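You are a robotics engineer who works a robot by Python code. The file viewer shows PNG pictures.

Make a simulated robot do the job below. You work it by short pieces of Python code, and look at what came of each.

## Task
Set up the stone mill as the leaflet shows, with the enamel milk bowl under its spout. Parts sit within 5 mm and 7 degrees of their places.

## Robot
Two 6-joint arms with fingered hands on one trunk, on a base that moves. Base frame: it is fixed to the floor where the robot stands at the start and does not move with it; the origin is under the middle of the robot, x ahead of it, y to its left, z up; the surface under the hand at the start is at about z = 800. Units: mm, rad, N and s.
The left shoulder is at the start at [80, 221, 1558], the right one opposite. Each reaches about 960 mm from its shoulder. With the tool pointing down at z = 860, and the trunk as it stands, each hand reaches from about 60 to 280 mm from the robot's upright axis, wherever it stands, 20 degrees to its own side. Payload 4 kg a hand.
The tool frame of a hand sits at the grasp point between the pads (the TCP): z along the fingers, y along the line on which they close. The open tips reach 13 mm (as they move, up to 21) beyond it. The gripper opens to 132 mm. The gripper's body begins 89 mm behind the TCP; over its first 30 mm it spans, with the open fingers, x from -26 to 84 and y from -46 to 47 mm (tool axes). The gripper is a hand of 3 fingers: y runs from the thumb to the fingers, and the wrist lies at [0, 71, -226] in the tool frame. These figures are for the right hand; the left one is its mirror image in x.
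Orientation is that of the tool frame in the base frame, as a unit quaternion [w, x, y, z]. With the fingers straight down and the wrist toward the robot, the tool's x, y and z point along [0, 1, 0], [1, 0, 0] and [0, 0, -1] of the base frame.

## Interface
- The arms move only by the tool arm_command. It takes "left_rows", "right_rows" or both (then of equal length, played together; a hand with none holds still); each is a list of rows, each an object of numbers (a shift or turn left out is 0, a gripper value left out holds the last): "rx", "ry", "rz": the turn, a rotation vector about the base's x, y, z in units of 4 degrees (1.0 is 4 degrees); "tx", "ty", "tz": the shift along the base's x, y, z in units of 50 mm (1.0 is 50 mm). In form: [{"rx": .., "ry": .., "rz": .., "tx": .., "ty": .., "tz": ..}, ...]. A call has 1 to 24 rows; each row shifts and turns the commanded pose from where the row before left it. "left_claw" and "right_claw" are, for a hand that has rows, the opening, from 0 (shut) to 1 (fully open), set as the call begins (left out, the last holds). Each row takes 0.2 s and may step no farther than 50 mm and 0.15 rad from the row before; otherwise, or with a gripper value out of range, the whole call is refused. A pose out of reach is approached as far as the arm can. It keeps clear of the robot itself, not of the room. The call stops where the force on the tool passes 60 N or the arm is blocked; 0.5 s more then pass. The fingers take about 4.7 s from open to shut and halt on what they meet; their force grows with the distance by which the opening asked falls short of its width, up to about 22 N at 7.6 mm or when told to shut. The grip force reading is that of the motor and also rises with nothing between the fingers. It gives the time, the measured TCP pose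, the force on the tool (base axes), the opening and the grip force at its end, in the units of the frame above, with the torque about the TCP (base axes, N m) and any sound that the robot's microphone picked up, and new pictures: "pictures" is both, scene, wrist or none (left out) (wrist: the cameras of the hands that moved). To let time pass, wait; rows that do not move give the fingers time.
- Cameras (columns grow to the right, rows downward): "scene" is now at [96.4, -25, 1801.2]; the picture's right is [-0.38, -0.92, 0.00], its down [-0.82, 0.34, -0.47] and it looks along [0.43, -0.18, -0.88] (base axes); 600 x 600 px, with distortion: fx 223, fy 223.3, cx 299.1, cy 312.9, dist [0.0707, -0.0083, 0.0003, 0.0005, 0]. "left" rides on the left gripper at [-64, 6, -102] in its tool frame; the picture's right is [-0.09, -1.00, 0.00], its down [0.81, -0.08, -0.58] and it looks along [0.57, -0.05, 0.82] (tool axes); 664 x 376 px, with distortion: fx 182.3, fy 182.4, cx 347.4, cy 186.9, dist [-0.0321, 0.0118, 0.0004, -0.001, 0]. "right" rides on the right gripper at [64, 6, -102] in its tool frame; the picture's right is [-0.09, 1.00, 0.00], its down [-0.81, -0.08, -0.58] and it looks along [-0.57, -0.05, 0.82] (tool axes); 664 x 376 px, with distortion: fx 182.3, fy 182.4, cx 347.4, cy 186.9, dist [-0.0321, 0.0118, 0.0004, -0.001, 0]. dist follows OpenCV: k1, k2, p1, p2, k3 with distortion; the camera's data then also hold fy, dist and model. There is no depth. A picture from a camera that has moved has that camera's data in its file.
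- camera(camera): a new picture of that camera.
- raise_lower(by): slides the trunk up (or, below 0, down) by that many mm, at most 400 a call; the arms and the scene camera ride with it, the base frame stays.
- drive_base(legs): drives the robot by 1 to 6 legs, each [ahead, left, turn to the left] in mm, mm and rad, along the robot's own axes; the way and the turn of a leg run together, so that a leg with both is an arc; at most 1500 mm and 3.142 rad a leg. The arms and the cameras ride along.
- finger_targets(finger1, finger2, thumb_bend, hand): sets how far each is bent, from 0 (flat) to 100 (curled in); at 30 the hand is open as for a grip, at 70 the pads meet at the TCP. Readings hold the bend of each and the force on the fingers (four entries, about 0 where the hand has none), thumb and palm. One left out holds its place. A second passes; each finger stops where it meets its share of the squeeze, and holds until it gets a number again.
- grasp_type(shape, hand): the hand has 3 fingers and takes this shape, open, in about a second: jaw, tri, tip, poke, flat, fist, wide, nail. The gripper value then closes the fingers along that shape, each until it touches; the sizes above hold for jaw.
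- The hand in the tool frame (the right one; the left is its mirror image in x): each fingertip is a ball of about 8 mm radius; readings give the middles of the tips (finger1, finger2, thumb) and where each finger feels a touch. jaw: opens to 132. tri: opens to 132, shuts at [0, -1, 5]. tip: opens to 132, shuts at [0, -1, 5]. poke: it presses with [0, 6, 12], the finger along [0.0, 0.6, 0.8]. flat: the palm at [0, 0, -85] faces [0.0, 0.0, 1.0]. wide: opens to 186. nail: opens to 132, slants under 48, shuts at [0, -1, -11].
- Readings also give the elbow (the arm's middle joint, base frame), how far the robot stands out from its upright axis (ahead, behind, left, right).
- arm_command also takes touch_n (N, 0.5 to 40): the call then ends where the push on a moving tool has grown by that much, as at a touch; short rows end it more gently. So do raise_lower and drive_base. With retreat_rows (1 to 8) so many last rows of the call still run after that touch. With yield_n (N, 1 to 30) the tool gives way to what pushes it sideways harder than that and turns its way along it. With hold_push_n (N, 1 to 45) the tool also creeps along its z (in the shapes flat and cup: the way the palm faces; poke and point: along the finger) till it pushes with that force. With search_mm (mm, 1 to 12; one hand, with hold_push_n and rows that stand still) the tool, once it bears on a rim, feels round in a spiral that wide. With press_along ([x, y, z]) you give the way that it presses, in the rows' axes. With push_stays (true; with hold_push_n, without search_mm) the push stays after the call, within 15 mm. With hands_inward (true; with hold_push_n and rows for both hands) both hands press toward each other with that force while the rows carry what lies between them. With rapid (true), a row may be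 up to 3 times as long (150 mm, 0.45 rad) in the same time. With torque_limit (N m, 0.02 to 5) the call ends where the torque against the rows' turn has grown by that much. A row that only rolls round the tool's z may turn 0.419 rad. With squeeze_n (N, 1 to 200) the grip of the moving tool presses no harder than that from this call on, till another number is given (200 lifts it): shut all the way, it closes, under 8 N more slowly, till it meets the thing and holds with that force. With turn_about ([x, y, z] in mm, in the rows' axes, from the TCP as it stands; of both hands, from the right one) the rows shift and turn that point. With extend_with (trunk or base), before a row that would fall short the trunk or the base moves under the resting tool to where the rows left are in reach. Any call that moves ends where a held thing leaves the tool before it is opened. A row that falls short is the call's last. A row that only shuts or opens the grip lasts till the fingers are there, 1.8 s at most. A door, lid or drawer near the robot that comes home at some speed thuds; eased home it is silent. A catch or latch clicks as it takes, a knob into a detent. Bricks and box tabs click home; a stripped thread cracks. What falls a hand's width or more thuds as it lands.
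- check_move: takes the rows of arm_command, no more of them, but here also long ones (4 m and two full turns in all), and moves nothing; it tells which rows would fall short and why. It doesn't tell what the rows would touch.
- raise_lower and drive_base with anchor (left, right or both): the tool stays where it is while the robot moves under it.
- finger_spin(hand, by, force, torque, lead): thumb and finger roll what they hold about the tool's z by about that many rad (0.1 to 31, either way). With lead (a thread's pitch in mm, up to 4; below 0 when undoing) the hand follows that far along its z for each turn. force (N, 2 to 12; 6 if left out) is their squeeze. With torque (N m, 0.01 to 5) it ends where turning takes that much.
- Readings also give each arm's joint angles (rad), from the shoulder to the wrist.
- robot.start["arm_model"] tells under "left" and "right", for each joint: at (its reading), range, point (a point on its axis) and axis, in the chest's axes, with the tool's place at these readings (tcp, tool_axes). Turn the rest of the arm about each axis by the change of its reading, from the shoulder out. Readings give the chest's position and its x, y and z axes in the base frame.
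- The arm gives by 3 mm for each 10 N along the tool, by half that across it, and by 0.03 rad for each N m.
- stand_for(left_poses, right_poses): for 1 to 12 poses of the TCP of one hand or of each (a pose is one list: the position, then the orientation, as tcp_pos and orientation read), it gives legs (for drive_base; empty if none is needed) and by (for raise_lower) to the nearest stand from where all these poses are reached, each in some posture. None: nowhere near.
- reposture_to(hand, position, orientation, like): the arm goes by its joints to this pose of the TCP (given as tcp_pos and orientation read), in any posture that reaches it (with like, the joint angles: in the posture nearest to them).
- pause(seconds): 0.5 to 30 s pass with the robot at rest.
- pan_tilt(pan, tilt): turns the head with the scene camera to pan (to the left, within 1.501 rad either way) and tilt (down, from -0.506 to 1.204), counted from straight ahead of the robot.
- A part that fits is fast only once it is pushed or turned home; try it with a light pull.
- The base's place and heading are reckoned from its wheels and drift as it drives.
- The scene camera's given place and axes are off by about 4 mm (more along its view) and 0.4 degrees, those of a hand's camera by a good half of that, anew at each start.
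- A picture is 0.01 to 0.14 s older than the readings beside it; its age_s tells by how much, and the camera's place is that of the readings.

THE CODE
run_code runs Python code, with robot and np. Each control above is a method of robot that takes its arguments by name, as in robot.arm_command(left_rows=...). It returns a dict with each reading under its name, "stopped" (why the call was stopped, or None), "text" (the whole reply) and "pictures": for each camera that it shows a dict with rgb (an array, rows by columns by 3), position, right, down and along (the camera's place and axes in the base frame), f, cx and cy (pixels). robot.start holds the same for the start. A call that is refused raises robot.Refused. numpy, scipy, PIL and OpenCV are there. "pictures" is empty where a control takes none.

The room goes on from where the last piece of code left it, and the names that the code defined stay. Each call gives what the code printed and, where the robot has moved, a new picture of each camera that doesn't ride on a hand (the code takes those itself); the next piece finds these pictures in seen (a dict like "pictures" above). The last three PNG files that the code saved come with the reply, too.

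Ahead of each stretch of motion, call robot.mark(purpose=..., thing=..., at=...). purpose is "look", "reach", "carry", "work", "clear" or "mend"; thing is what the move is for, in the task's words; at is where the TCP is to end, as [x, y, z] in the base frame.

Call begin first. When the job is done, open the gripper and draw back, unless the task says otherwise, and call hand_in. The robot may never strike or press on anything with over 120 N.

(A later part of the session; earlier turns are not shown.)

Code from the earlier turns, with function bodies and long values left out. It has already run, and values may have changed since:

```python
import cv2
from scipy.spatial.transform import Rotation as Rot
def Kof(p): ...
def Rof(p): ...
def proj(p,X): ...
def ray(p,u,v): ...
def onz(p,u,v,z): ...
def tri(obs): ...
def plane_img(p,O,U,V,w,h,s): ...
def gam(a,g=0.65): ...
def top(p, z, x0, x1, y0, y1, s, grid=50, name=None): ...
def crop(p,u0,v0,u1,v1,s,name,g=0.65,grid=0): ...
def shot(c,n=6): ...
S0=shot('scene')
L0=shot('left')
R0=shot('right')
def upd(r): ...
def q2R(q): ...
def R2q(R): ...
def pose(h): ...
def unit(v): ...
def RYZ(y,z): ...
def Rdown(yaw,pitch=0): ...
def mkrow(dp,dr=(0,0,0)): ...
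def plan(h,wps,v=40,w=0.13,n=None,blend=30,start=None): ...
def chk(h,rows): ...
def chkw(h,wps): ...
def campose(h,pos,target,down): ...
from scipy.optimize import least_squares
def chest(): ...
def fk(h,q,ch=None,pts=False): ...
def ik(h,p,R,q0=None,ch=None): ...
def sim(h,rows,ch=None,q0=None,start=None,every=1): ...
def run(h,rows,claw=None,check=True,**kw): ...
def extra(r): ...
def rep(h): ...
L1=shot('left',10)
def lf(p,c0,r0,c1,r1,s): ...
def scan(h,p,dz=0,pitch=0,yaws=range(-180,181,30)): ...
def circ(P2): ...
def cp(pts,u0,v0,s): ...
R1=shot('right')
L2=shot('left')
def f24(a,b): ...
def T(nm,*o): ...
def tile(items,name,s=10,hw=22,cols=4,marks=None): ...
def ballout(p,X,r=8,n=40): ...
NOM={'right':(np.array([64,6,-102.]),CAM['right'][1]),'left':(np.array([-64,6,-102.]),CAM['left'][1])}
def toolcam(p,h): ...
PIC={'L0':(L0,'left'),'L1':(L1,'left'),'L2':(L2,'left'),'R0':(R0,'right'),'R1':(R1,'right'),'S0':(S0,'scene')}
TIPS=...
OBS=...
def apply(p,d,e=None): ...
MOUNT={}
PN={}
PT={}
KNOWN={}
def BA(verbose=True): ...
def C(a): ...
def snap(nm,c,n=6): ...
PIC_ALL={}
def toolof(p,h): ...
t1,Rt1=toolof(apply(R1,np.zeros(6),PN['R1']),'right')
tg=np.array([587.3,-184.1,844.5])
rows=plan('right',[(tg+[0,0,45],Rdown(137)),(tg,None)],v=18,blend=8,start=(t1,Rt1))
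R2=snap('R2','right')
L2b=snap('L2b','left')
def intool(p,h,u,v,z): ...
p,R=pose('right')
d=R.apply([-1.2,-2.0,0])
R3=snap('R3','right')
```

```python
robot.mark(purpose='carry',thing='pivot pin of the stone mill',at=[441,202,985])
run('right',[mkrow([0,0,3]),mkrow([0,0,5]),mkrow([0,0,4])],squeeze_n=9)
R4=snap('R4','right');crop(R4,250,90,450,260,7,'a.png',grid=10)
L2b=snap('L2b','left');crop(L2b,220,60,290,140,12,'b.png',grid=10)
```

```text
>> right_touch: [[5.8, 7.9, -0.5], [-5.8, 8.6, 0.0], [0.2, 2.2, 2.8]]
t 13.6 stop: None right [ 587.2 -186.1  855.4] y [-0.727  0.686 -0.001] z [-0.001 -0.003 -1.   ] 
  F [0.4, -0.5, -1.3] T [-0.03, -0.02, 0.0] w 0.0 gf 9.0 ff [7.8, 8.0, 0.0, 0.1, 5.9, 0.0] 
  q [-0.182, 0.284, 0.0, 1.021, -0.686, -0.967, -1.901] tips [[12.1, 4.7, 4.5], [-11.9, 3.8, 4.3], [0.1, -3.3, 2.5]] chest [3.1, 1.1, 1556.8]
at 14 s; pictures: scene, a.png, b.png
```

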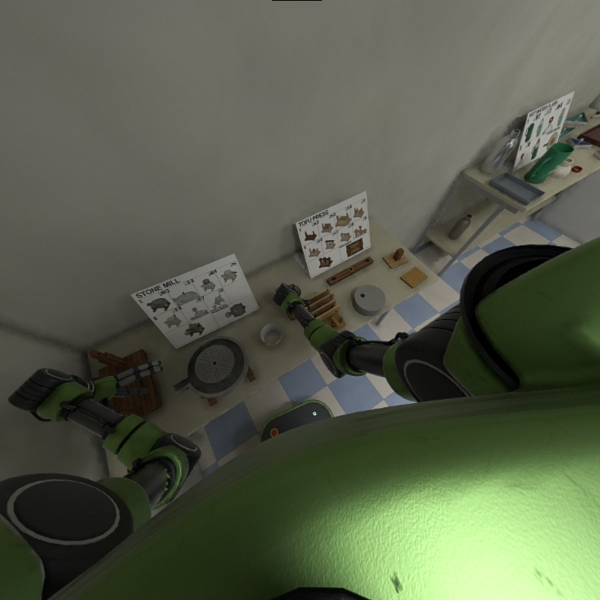

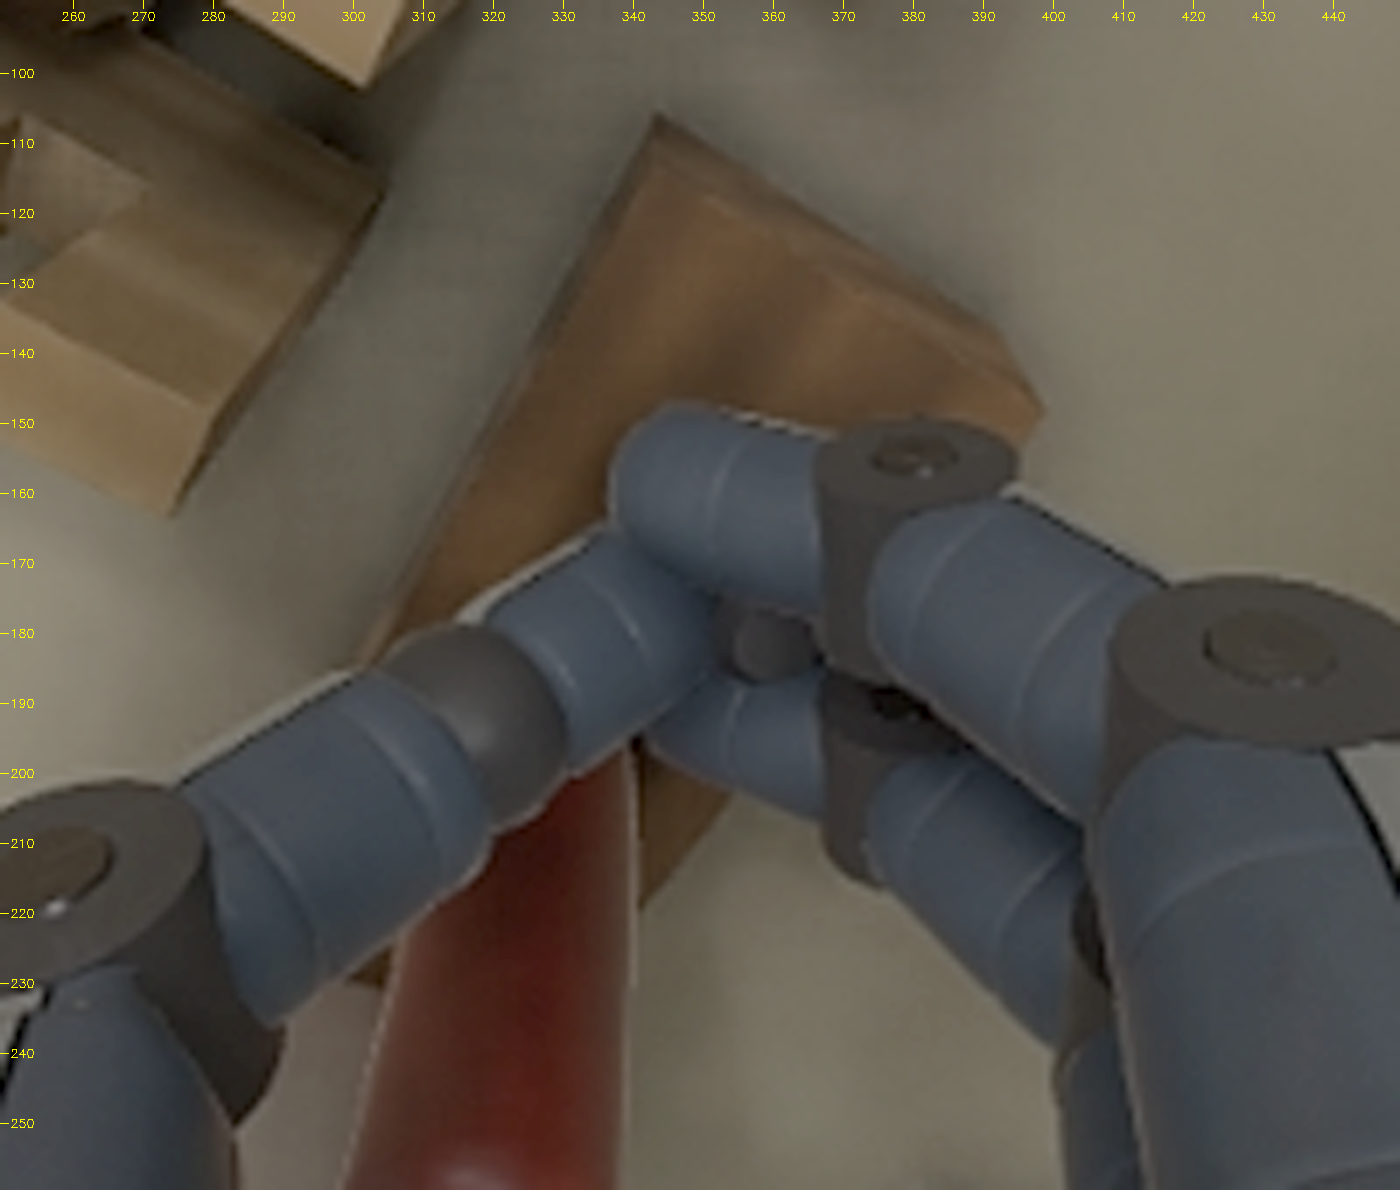

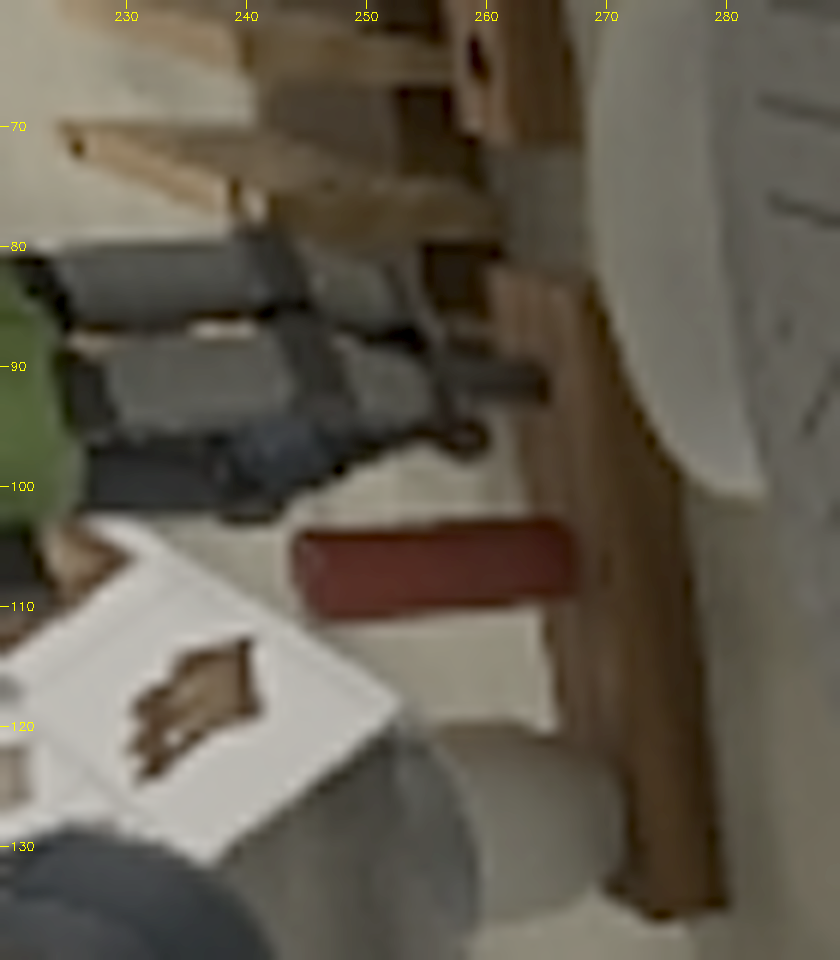

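```python
p,R=pose('right');Rm=Rdown(165)
tg=np.r_[PT['hole'][:2],984]-Rm.apply([0,8.2,0])
rows=plan('right',[(p+[0,0,20],None)],v=10,n=3)[:2]
pp=p+sum(np.array([r['tx'],r['ty'],r['tz']])*50 for r in rows)
rows+=plan('right',[(p+[0,0,60],None),([550,-100,985],Rdown(143)),([470,120,1003],Rdown(160)),(tg,Rm)],v=36,blend=22,start=(pp,R))
print(len(rows));run('right',rows)
R5=snap('R5','right');crop(R5,0,0,664,376,2.4,'a.png',grid=20)
L3=snap('L3','left');crop(L3,240,45,340,125,12,'b.png',grid=10)
```

```text
17
  >> heard: thud
t 17.6 stop: None right [449.7 199.7 983.7] y [-0.966  0.258 -0.006] z [ 0.008  0.003 -1.   ] 
  F [-0.9, 0.1, 0.3] T [0.0, 0.0, 0.05] w 0.0 gf 2.5 ff [0.0, 0.0, 0.0, 0.1, 0.1, 0.1] 
  q [-0.972, 0.412, 0.0, 1.215, -0.668, -1.393, -1.864] tips [[11.9, 5.4, 4.4], [-11.7, 3.5, 5.0], [0.3, -3.5, 3.7]] chest [3.2, 2.3, 1558.8]
at 18 s; pictures: scene, a.png, b.png
```

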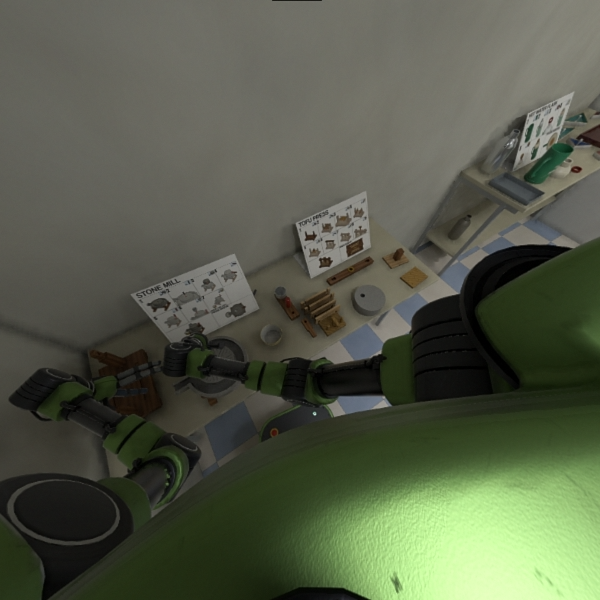

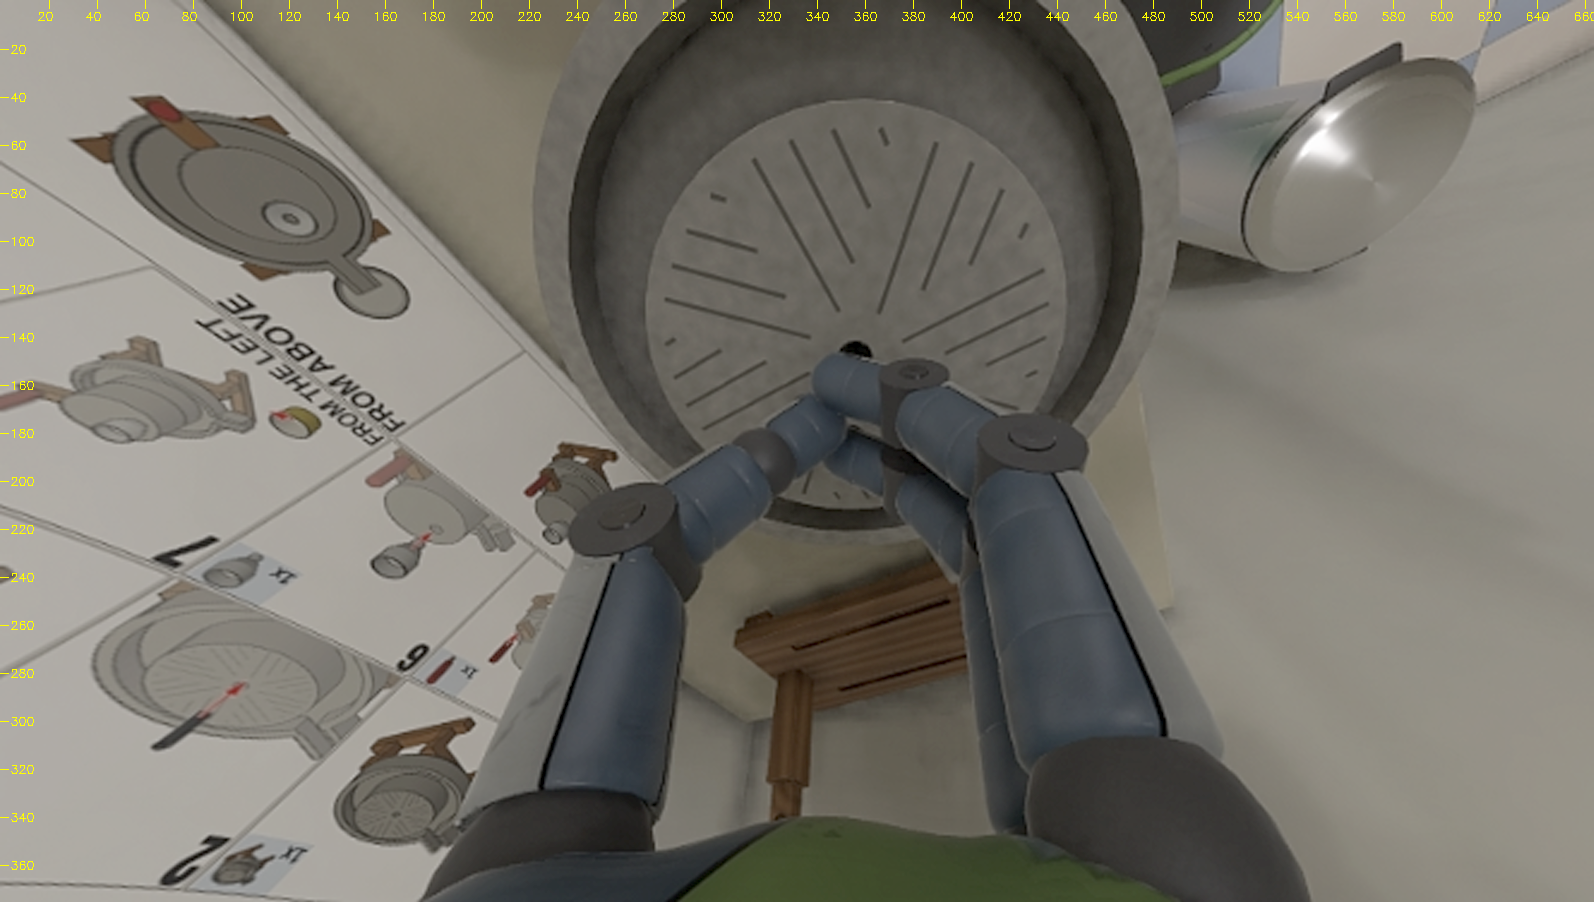

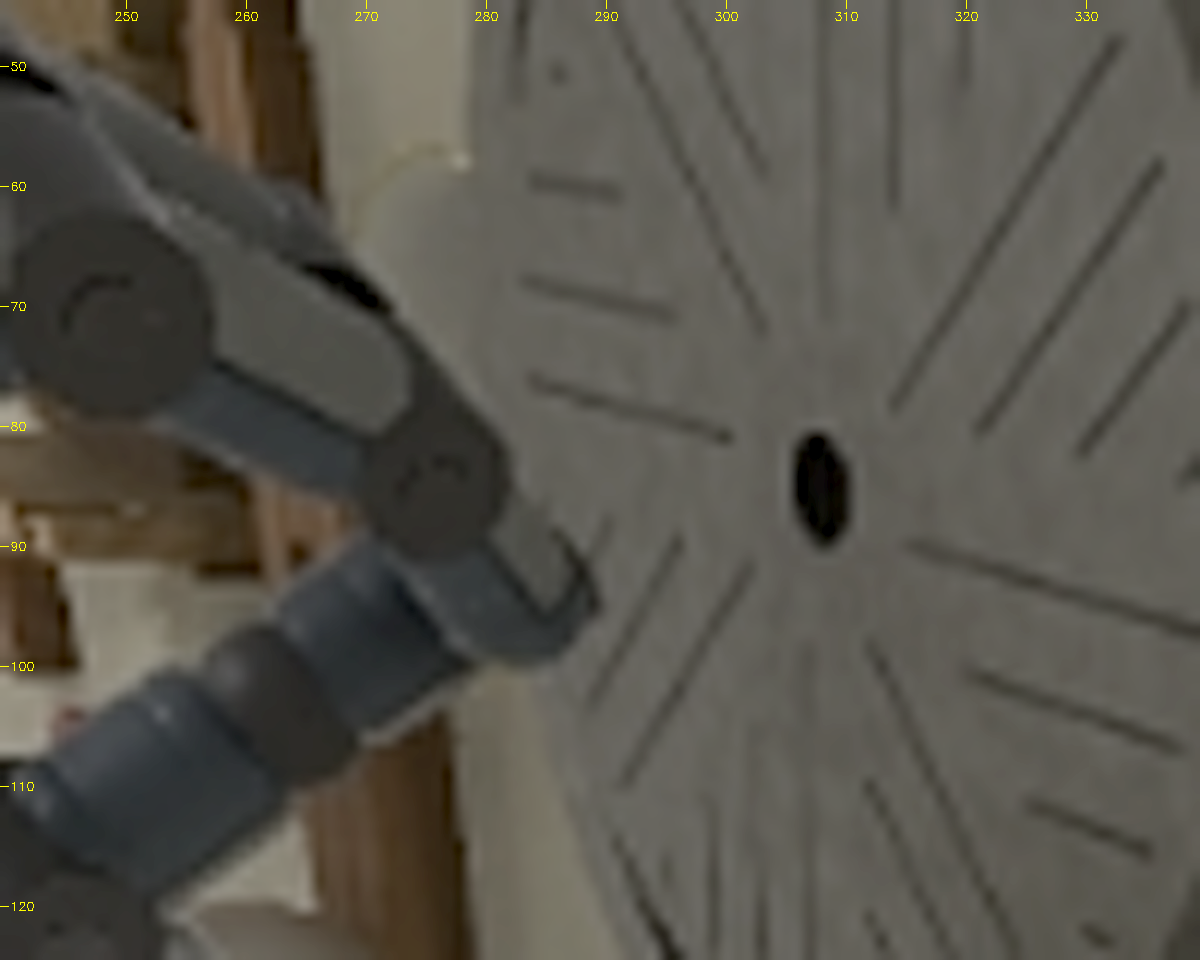

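```python
S3=snap('S3','scene',12)
top(S3,810,200,950,-500,350,1.7,50,'a.png')
crop(S3,150,250,420,470,5.5,'b.png',grid=20)
crop(L3,200,0,500,220,5,'c.png',grid=20)
```

```text
at 18 s; pictures: a.png, b.png, c.png
```

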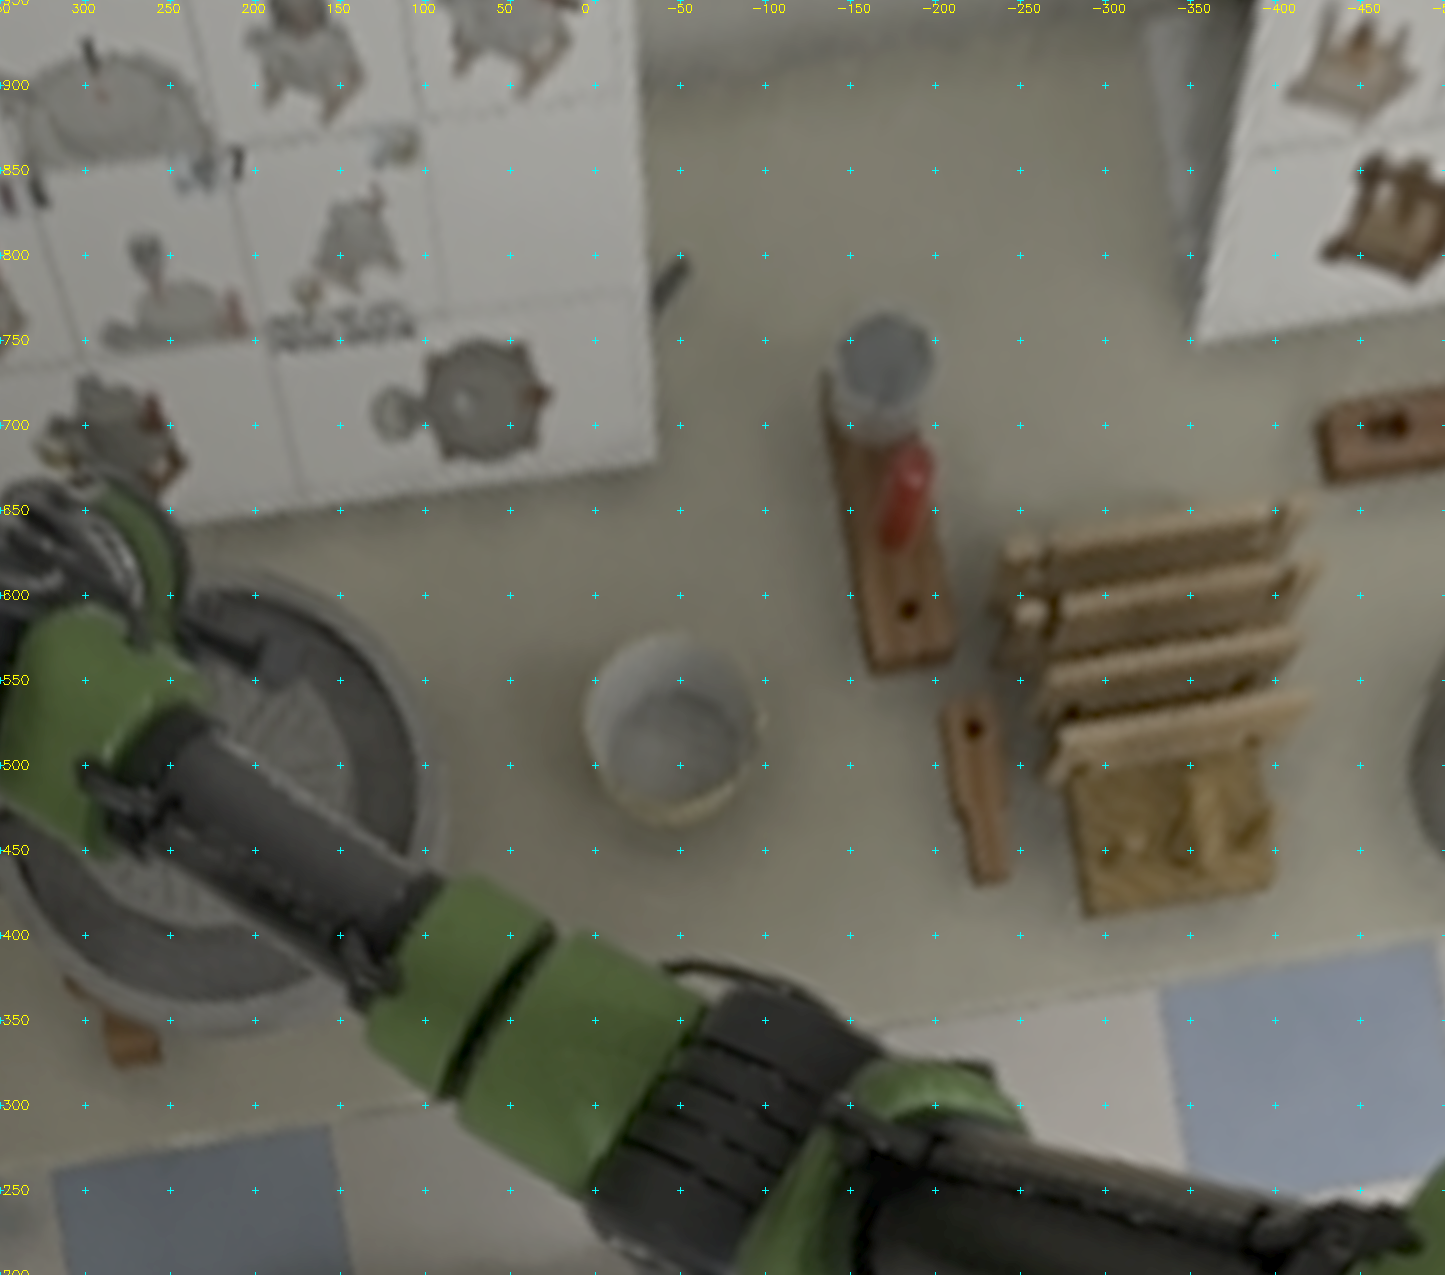

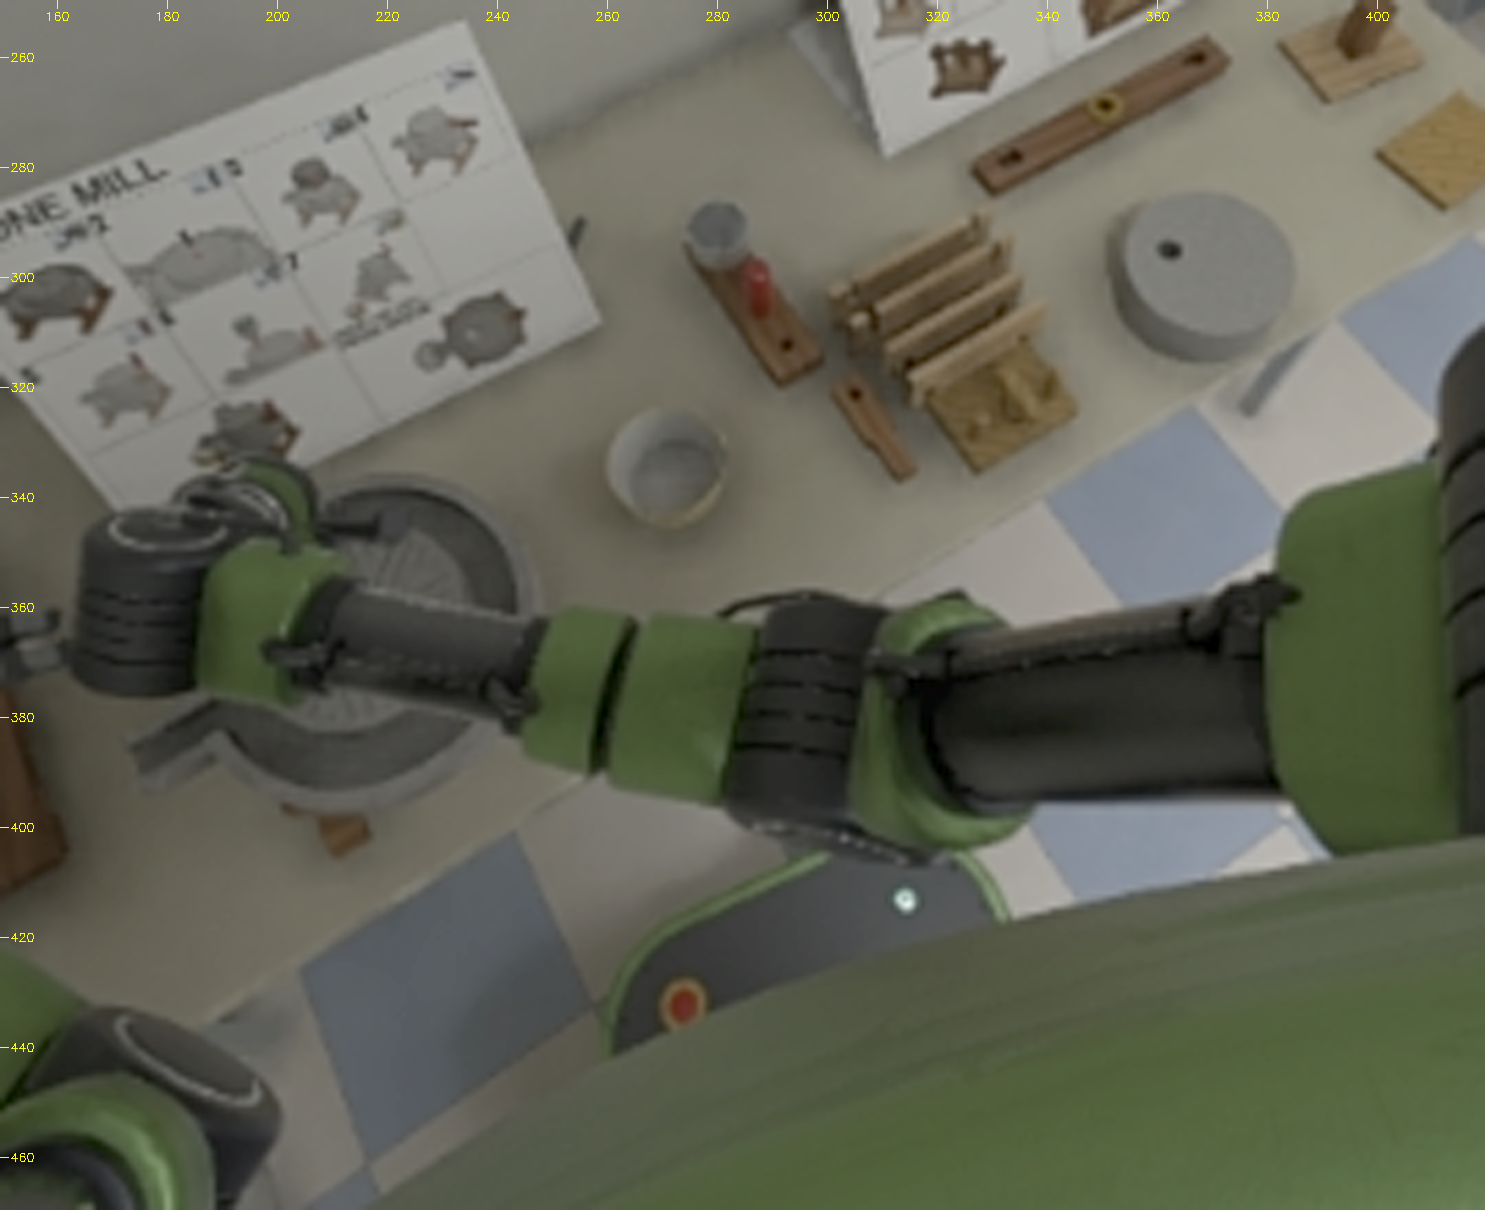

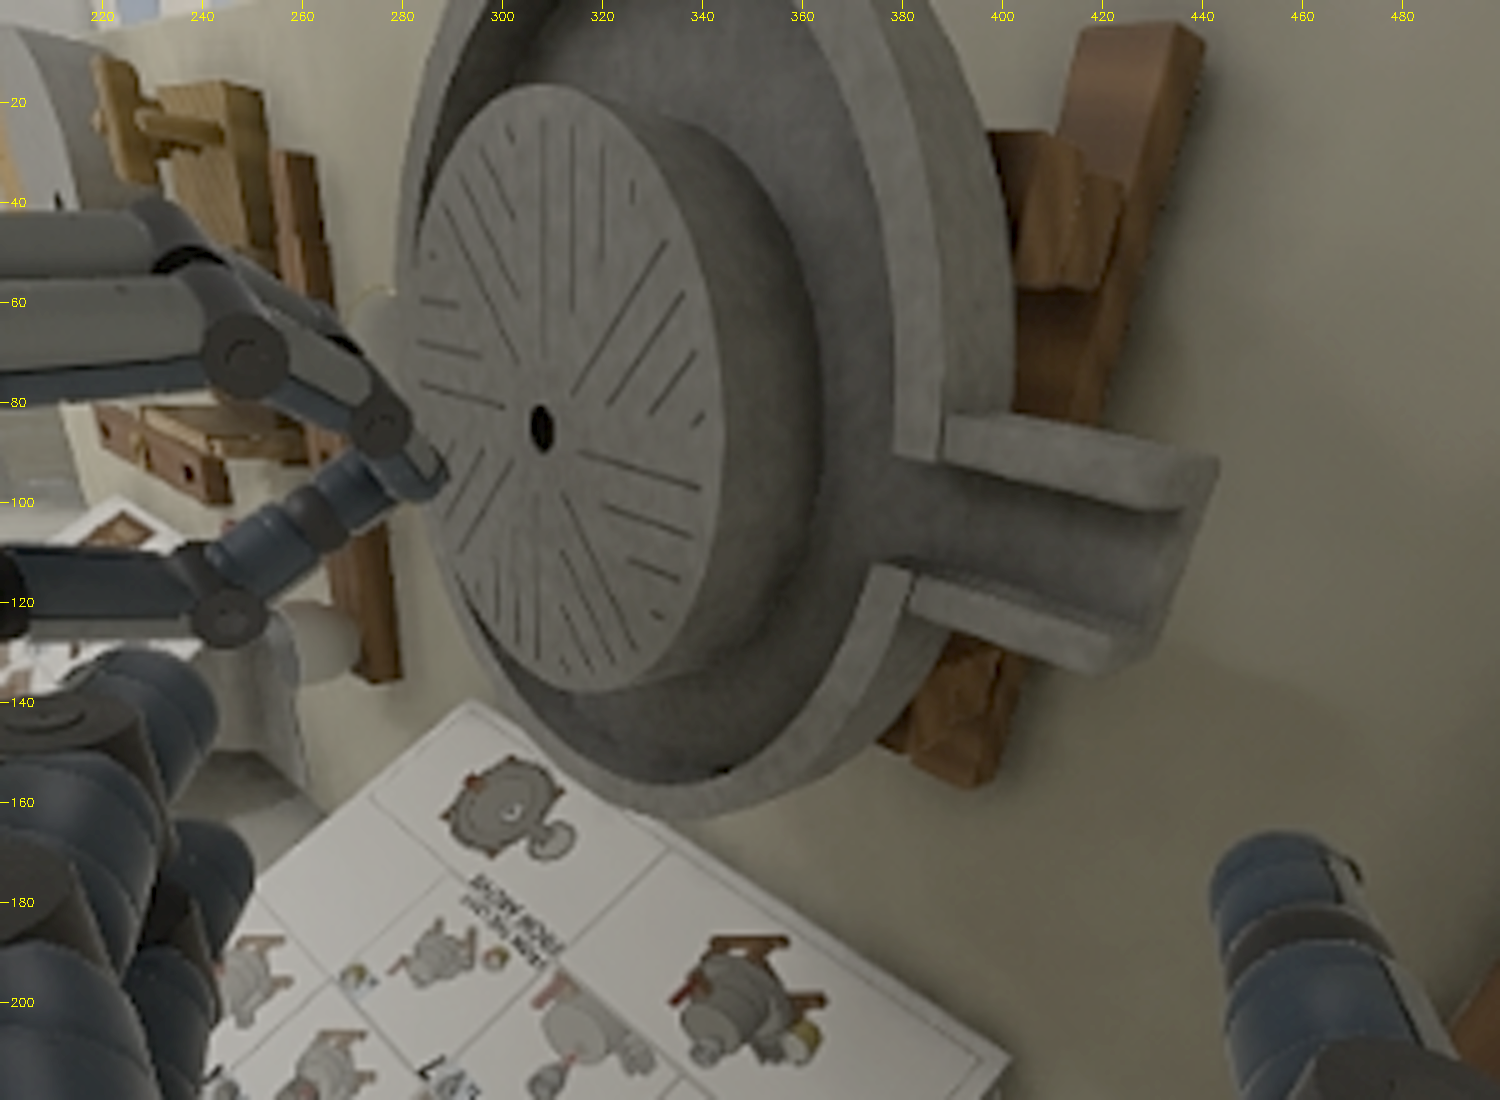

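```python
print('wall',onz(C('R1'),*f24(921,545),805),onz(C('R1'),*f24(808,669),805))
def Rt(yaw,tx=0,ty=0): return Rdown(yaw)*Rot.from_euler('yx',[ty,tx],degrees=True)
print(Rt(-170,0,-8).as_matrix()[:,2])
c0,C0=chest()
for dz in (-120,-180,-240):
  for yaw in (-180,-173,-165,-155):
    o=[]
    for ty in (0,-6):
      for q7 in (-2.7,2.7):
        q,e=ik('right',np.array([783,-50,818.]),Rt(yaw,0,ty),[-.2,.6,0,.7,0,-.8,q7],(c0+[0,0,dz],C0));o.append((q[[3,4,5,6]].round(2).tolist(),e))
    print(dz,yaw,o)
top(S3,811,700,860,-120,30,7,20,'a.png')
crop(R5,50,265,120,325,16,'b.png')
```

```text
wall [684.853 -32.612 805.   ] [868.202  -8.346 805.   ]
[-0.024  0.137 -0.99 ]
-120 -180 [([0.21, -0.4, -0.41, -2.57], 40.3), ([0.03, 0.27, -0.23, 3.0], 68.1), ([0.21, -0.19, -0.37, -2.72], 36.8), ([0.03, 0.34, -0.23, 3.0], 53.0)]
-120 -173 [([0.21, -0.21, -0.37, -2.85], 39.1), ([0.1, 0.19, -0.28, 3.0], 51.0), ([0.21, 0.01, -0.36, -3.0], 38.0), ([0.13, 0.27, -0.31, 3.0], 41.5)]
-120 -165 [([0.17, -0.14, -0.34, -3.0], 42.1), ([0.2, 0.12, -0.36, 3.0], 39.2), ([0.17, -0.06, -0.33, -3.0], 51.3), ([0.21, 0.3, -0.38, 2.88], 40.1)]
-120 -155 [([0.03, -0.24, -0.23, -3.0], 63.2), ([0.21, 0.36, -0.4, 2.64], 39.9), ([0.03, -0.17, -0.24, -3.0], 79.3), ([0.21, 0.55, -0.44, 2.51], 44.3)]
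-180 -180 [([0.21, -0.33, -0.52, -2.65], 14.2), ([0.03, 0.25, -0.35, 3.0], 62.2), ([0.21, -0.14, -0.48, -2.78], 10.4), ([0.03, 0.33, -0.34, 3.0], 44.7)]
-180 -173 [([0.21, -0.17, -0.49, -2.9], 13.0), ([0.03, 0.19, -0.37, 3.0], 38.1), ([0.21, 0.01, -0.48, -3.0], 12.3), ([0.03, 0.26, -0.37, 3.0], 22.9)]
-180 -165 [([0.07, -0.14, -0.4, -3.0], 22.7), ([0.16, 0.12, -0.45, 3.0], 14.8), ([0.09, -0.06, -0.41, -3.0], 37.4), ([0.21, 0.25, -0.49, 2.94], 13.9)]
-180 -155 [([0.03, -0.23, -0.35, -3.0], 55.7), ([0.21, 0.29, -0.51, 2.72], 13.8), ([0.03, -0.15, -0.36, -3.0], 73.0), ([0.21, 0.46, -0.55, 2.61], 18.4)]
-240 -180 [([0.52, -0.24, -0.78, -2.77], 0.0), ([0.03, 0.24, -0.47, 3.0], 66.8), ([0.6, -0.09, -0.78, -2.84], 0.0), ([0.03, 0.32, -0.47, 3.0], 51.0)]
-240 -173 [([0.55, -0.11, -0.77, -2.96], 0.0), ([0.03, 0.18, -0.49, 3.0], 40.2), ([0.58, 0.01, -0.77, -3.0], 4.3), ([0.03, 0.26, -0.49, 3.0], 24.9)]
-240 -165 [([0.03, -0.14, -0.5, -3.0], 21.8), ([0.47, 0.11, -0.73, 3.0], 14.6), ([0.53, -0.03, -0.75, -3.0], 38.7), ([0.49, 0.2, -0.75, 3.0], 3.7)]
-240 -155 [([0.03, -0.22, -0.48, -3.0], 59.7), ([0.53, 0.21, -0.78, 2.82], 0.0), ([0.03, -0.13, -0.49, -3.0], 75.4), ([0.41, 0.36, -0.76, 2.74], 0.0)]
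at 18 s; pictures: a.png, b.png
```

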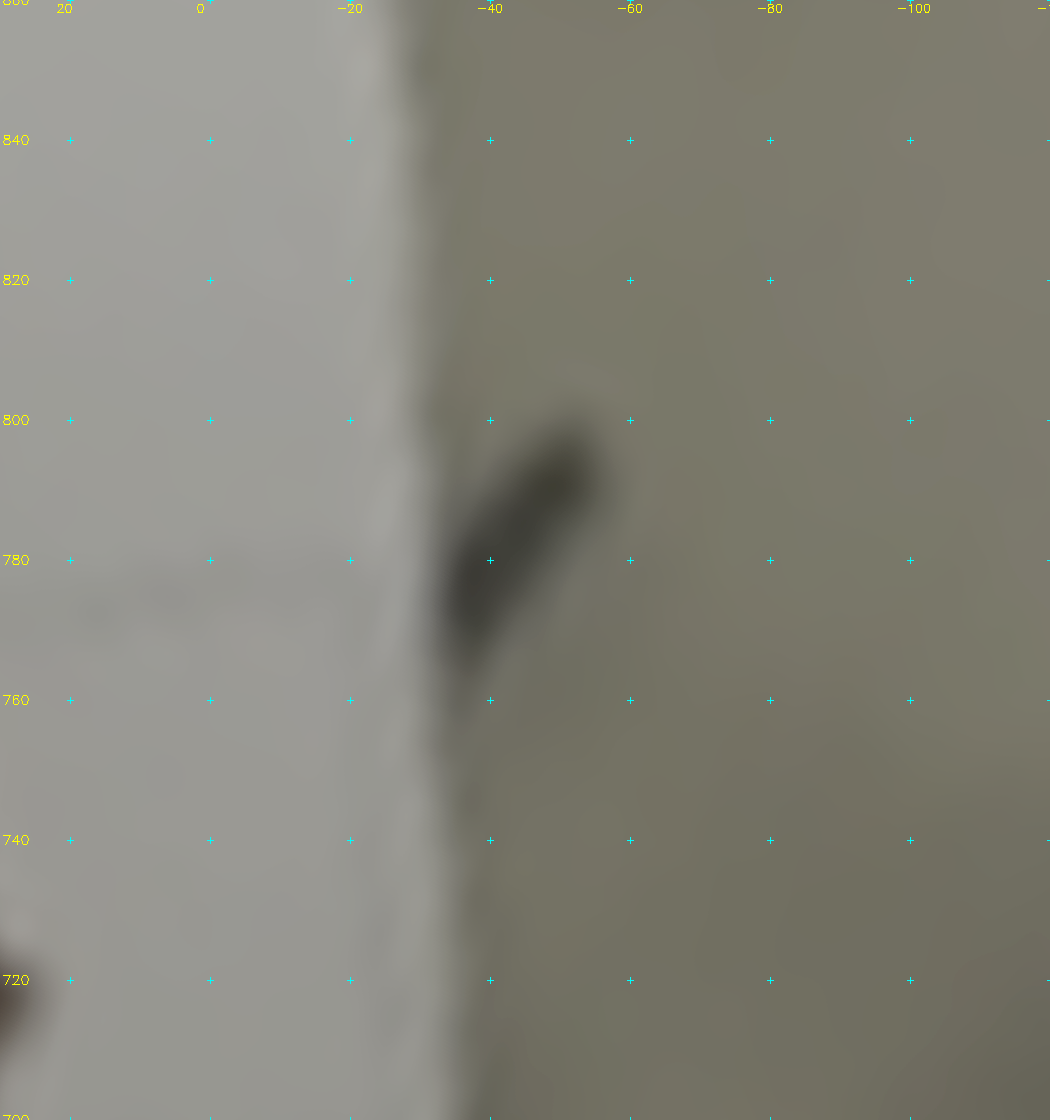

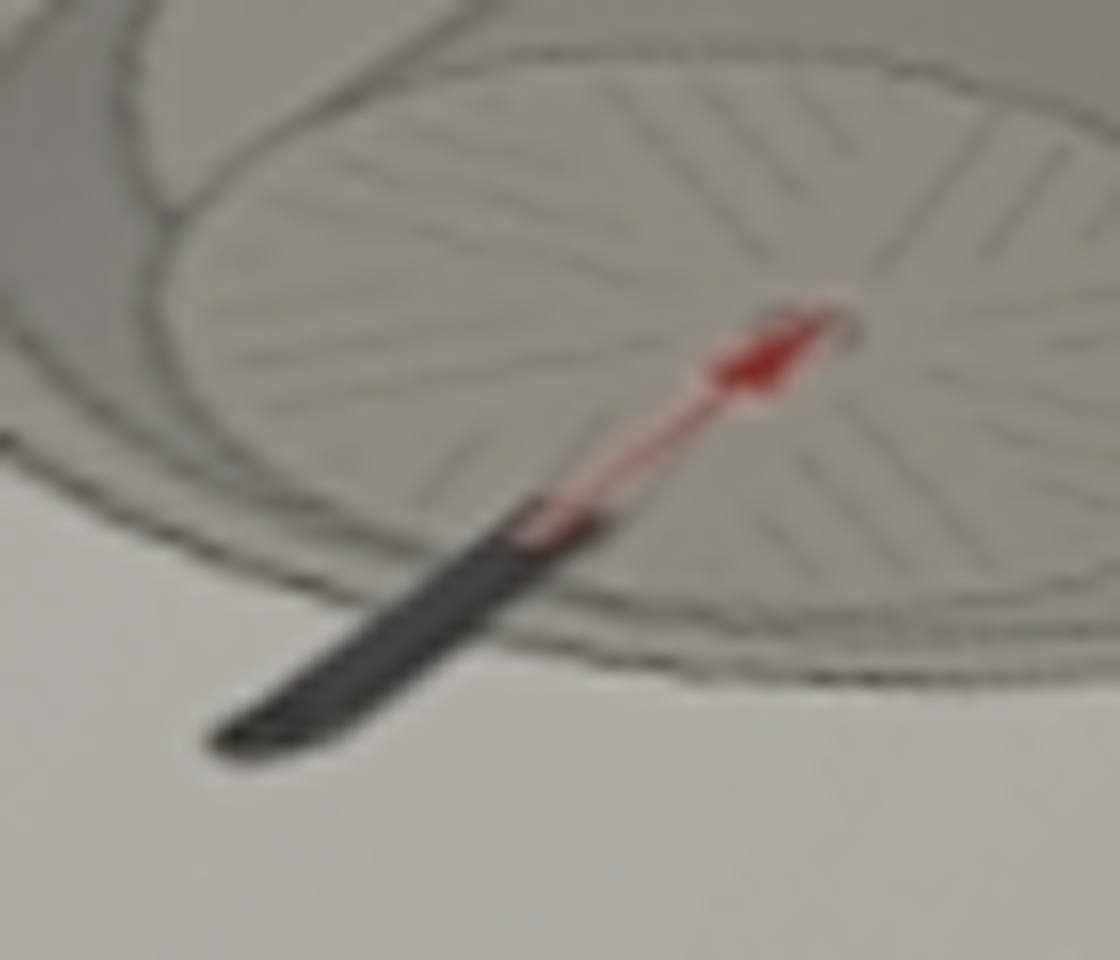

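```python
for p,R in [([432,385,1030],Rdown(-80,45)),([432,385,1030],Rdown(-75,70)),([420,370,1040],Rdown(-65,75)),([390,370,1040],Rdown(-55,70))]:
    for dz in (0,-130,-260):
        ch=(c0+[0,0,dz],C0);q,e=ik('left',np.array(p,float),R,None,ch);J=fk('left',q,ch,True);print(p,dz,q.round(2),e,J[3].round(),J[5].round())
def Rside(az,dn=0):
    z=np.array([np.cos(np.radians(az))*np.cos(np.radians(dn)),np.sin(np.radians(az))*np.cos(np.radians(dn)),-np.sin(np.radians(dn))]);return RYZ(np.cross(z,[0,0,1]),z)
for dz in (-130,-260):
  for az in (30,50,70,90):
    ch=(c0+[0,0,dz],C0);q,e=ik('right',np.array([441,202,960.]),Rside(az),[-.6,0,0,1.5,-1.2,-.8,2.5],ch);J=fk('right',q,ch,True);print(dz,az,q.round(2),e,J[3].round(),J[5].round())
    q,e=ik('right',np.array([441,202,960.]),Rside(az),[-.6,0,0,1.5,1.2,-.8,.3],ch);J=fk('right',q,ch,True);print('   ',q.round(2),e,J[3].round(),J[5].round())
ch=(c0+[0,0,-260],C0)
for p in ([765,-75,880],[778,-50,818]):
  for yaw in (-160,-150,-140):
    q,e=ik('right',np.array(p,float),Rt(yaw,0,-6),[-.2,.6,0,.7,0,-.8,2.7],ch);J=fk('right',q,ch,True);print(p,yaw,q.round(2),e,J[3].round(),J[5].round())
```

```text
[432, 385, 1030] 0 [ 0.68  0.14  0.    1.68  0.08 -1.86 -2.05] 0.0 [ 148.  279. 1193.] [ 413.  493. 1239.]
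[432, 385, 1030] -130 [ 0.69  0.16  0.    1.93  0.14 -2.01 -2.03] 54.2 [ 154.  285. 1065.] [ 396.  488. 1202.]
[432, 385, 1030] -260 [ 0.73  0.18  0.    2.13  0.27 -2.01 -1.95] 139.4 [157. 293. 937.] [ 365.  478. 1140.]
[432, 385, 1030] 0 [ 0.84  0.21  0.    1.39  0.45 -1.88 -2.07] 0.0 [ 156.  310. 1200.] [ 383.  566. 1174.]
[432, 385, 1030] -130 [ 0.84  0.2   0.    1.69  0.57 -2.01 -1.92] 53.1 [ 152.  305. 1068.] [ 376.  556. 1138.]
[432, 385, 1030] -260 [ 0.84  0.2   0.    1.93  0.77 -2.01 -1.69] 125.1 [153. 306. 939.] [ 359.  539. 1087.]
[420, 370, 1040] 0 [ 0.91  0.1   0.    1.52  0.56 -1.87 -1.94] 0.0 [ 124.  281. 1189.] [ 336.  551. 1167.]
[420, 370, 1040] -130 [ 0.9   0.08  0.    1.84  0.69 -2.01 -1.73] 43.3 [ 120.  275. 1058.] [ 329.  536. 1138.]
[420, 370, 1040] -260 [ 0.88  0.09  0.    2.07  0.88 -2.01 -1.48] 107.2 [124. 279. 929.] [ 317.  515. 1089.]
[390, 370, 1040] 0 [ 0.98 -0.05  0.    1.73  0.51 -1.85 -1.83] 0.0 [  89.  239. 1182.] [ 282.  524. 1184.]
[390, 370, 1040] -130 [ 0.97 -0.05  0.    2.04  0.61 -2.01 -1.64] 39.1 [  88.  237. 1052.] [ 275.  507. 1156.]
[390, 370, 1040] -260 [ 0.95 -0.04  0.    2.27  0.78 -2.01 -1.41] 106.1 [ 91. 241. 923.] [ 261.  481. 1102.]
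-130 30 [-0.88 -0.13  0.    1.54 -1.14  0.37  2.68] 0.0 [  71. -228. 1053.] [281.  28. 960.]
    [-0.88 -0.13  0.    1.54  2.   -0.37 -0.46] 0.0 [  71. -228. 1053.] [281.  28. 960.]
-130 50 [-0.64 -0.08  0.    1.49 -1.45  0.94  2.94] 0.0 [  84. -214. 1053.] [350. -16. 960.]
    [-0.64 -0.08  0.    1.49  1.69 -0.94 -0.2 ] 0.0 [  84. -214. 1053.] [350. -16. 960.]
-130 70 [-0.48  0.08  0.    1.31 -1.54  1.44  2.96] 0.0 [ 138. -187. 1059.] [430. -34. 960.]
    [-0.48  0.08  0.    1.31  1.6  -1.44 -0.18] 0.0 [ 138. -187. 1059.] [430. -34. 960.]
-130 90 [-0.42  0.32  0.    0.98 -1.64  1.84  2.87] 0.0 [ 220. -155. 1086.] [512. -24. 960.]
    [-0.42  0.32  0.    0.98  1.5  -1.84 -0.27] 0.0 [ 220. -155. 1086.] [512. -24. 960.]
-260 30 [-0.88 -0.16  0.    1.95  1.02 -0.4   0.59] 0.0 [  64. -237.  923.] [281.  28. 960.]
    [-0.88 -0.16  0.    1.95  1.02 -0.4   0.59] 0.0 [  64. -237.  923.] [281.  28. 960.]
-260 50 [-0.66 -0.11  0.    1.73 -1.45  0.89  3.  ] 51.1 [  75. -222.  922.] [346. -10. 901.]
    [-0.64 -0.11  0.    1.9   1.41 -0.95  0.27] 0.0 [  76. -221.  922.] [350. -16. 960.]
-260 70 [-0.48  0.05  0.    1.73  1.55 -1.44  0.21] 0.0 [ 127. -193.  927.] [430. -34. 960.]
    [-0.48  0.05  0.    1.73  1.55 -1.44  0.21] 0.0 [ 127. -193.  927.] [430. -34. 960.]
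-260 90 [-0.42  0.26  0.    1.46  1.61 -1.84  0.16] 0.0 [ 198. -165.  946.] [512. -24. 960.]
    [-0.42  0.26  0.    1.46  1.61 -1.84  0.16] 0.0 [ 198. -165.  946.] [512. -24. 960.]
[765, -75, 880] -160 [-0.15  0.8   0.    1.    0.23 -1.13  2.96] 0.0 [ 369. -174. 1064.] [ 707. -121. 1104.]
[765, -75, 880] -150 [-0.14  0.82  0.    0.95  0.35 -1.16  2.75] 0.0 [ 376. -178. 1073.] [ 716. -131. 1104.]
[765, -75, 880] -140 [-0.12  0.86  0.    0.87  0.47 -1.2   2.56] 0.0 [ 385. -181. 1085.] [ 726. -139. 1104.]
[778, -50, 818] -160 [-0.19  0.88  0.    0.67  0.24 -0.88  2.93] 0.0 [ 385. -160. 1089.] [ 720.  -96. 1042.]
[778, -50, 818] -150 [-0.17  0.92  0.    0.58  0.39 -0.89  2.68] 0.0 [ 395. -164. 1104.] [ 729. -106. 1042.]
[778, -50, 818] -140 [-0.16  1.01  0.    0.41  0.53 -0.9   2.42] 0.0 [ 411. -166. 1131.] [ 739. -114. 1042.]
at 18 s; pictures: none, as the robot has not moved
```

```python
def camof(h,p,R):
    q=dict(R0);q['position']=np.array(p,float)+R.apply(NOM[h][0]);q['right'],q['down'],q['along']=(R.as_matrix()@NOM[h][1]).T;return apply(q,MOUNT[h])
for p in ([470,370,1020],[510,370,1020]):
 for yaw,tx,ty in [(-165,0,0),(-165,20,0),(-165,35,0),(-165,20,20),(-165,35,20),(-150,35,20),(-180,35,25)]:
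    R=Rt(yaw,tx,ty);o=[]
    for dz in (0,-130,-260):
        ch=(c0+[0,0,dz],C0);q,e=ik('left',np.array(p,float),R,None,ch);o.append((q[[3,4,5,6]].round(2).tolist(),e))
    print(p,yaw,tx,ty,R.as_matrix()[:,2].round(2),proj(camof('left',p,R),PT['hole']).round(),o)
```

```text
[470, 370, 1020] -165 0 0 [ 0. -0. -1.] [290. 228.] [([1.94, -0.14, -1.14, -3.0], 47.4), ([2.21, -0.09, -1.54, -3.0], 57.5), ([2.34, 0.11, -2.0, -3.0], 57.7)]
[470, 370, 1020] -165 20 0 [ 0.33  0.09 -0.94] [266. 243.] [([2.02, -0.16, -0.67, -3.0], 35.1), ([2.33, -0.15, -1.06, -3.0], 45.1), ([2.53, -0.05, -1.55, -3.0], 57.2)]
[470, 370, 1020] -165 35 0 [ 0.55  0.15 -0.82] [250. 260.] [([1.97, -0.16, -0.25, -3.0], 26.5), ([2.33, -0.16, -0.63, -3.0], 34.5), ([2.57, -0.15, -1.07, -3.0], 47.4)]
[470, 370, 1020] -165 20 20 [ 0.4  -0.25 -0.88] [275. 203.] [([2.02, 0.13, -0.71, -3.0], 86.8), ([2.31, 0.27, -1.18, -3.0], 73.6), ([2.46, 0.54, -1.64, -3.0], 32.4)]
[470, 370, 1020] -165 35 20 [ 0.61 -0.19 -0.77] [262. 219.] [([1.98, 0.06, -0.26, -3.0], 93.3), ([2.34, 0.14, -0.69, -3.0], 88.2), ([2.56, 0.46, -1.35, -3.0], 64.5)]
[470, 370, 1020] -150 35 20 [ 0.64 -0.03 -0.77] [226. 226.] [([1.97, 0.11, -0.23, -3.0], 34.6), ([2.33, 0.15, -0.62, -3.0], 27.9), ([2.57, 0.25, -1.11, -3.0], 14.2)]
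[470, 370, 1020] -180 35 25 [ 0.52 -0.42 -0.74] [293. 200.] [([2.0, 0.07, -0.3, -3.0], 167.7), ([2.35, 0.31, -0.96, -3.0], 158.9), ([2.44, 0.92, -1.62, -3.0], 98.2)]
[510, 370, 1020] -165 0 0 [ 0. -0. -1.] [263. 221.] [([1.83, -0.13, -1.14, -3.0], 42.0), ([2.09, -0.09, -1.52, -3.0], 51.5), ([2.22, 0.06, -1.93, -3.0], 53.7)]
[510, 370, 1020] -165 20 0 [ 0.33  0.09 -0.94] [232. 244.] [([1.93, -0.15, -0.69, -3.0], 30.1), ([2.23, -0.14, -1.07, -3.0], 40.2), ([2.42, -0.06, -1.52, -3.0], 51.4)]
[510, 370, 1020] -165 35 0 [ 0.55  0.15 -0.82] [210. 271.] [([1.9, -0.16, -0.28, -3.0], 21.1), ([2.25, -0.15, -0.67, -3.0], 29.6), ([2.49, -0.14, -1.1, -3.0], 41.6)]
[510, 370, 1020] -165 20 20 [ 0.4  -0.25 -0.88] [245. 206.] [([1.93, 0.15, -0.72, -3.0], 79.6), ([2.22, 0.27, -1.16, -3.0], 65.0), ([2.36, 0.48, -1.57, -3.0], 28.6)]
[510, 370, 1020] -165 35 20 [ 0.61 -0.19 -0.77] [230. 230.] [([1.91, 0.08, -0.29, -3.0], 87.1), ([2.25, 0.16, -0.72, -3.0], 80.5), ([2.46, 0.4, -1.27, -3.0], 57.7)]
[510, 370, 1020] -150 35 20 [ 0.64 -0.03 -0.77] [183. 234.] [([1.89, 0.12, -0.25, -3.0], 26.5), ([2.24, 0.16, -0.64, -3.0], 18.7), ([2.48, 0.23, -1.09, -3.0], 3.5)]
[510, 370, 1020] -180 35 25 [ 0.52 -0.42 -0.74] [269. 212.] [([1.93, 0.09, -0.34, -3.0], 163.2), ([2.26, 0.35, -0.98, -3.0], 151.3), ([2.36, 0.82, -1.54, -3.0], 98.4)]
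at 18 s; pictures: none, as the robot has not moved
```

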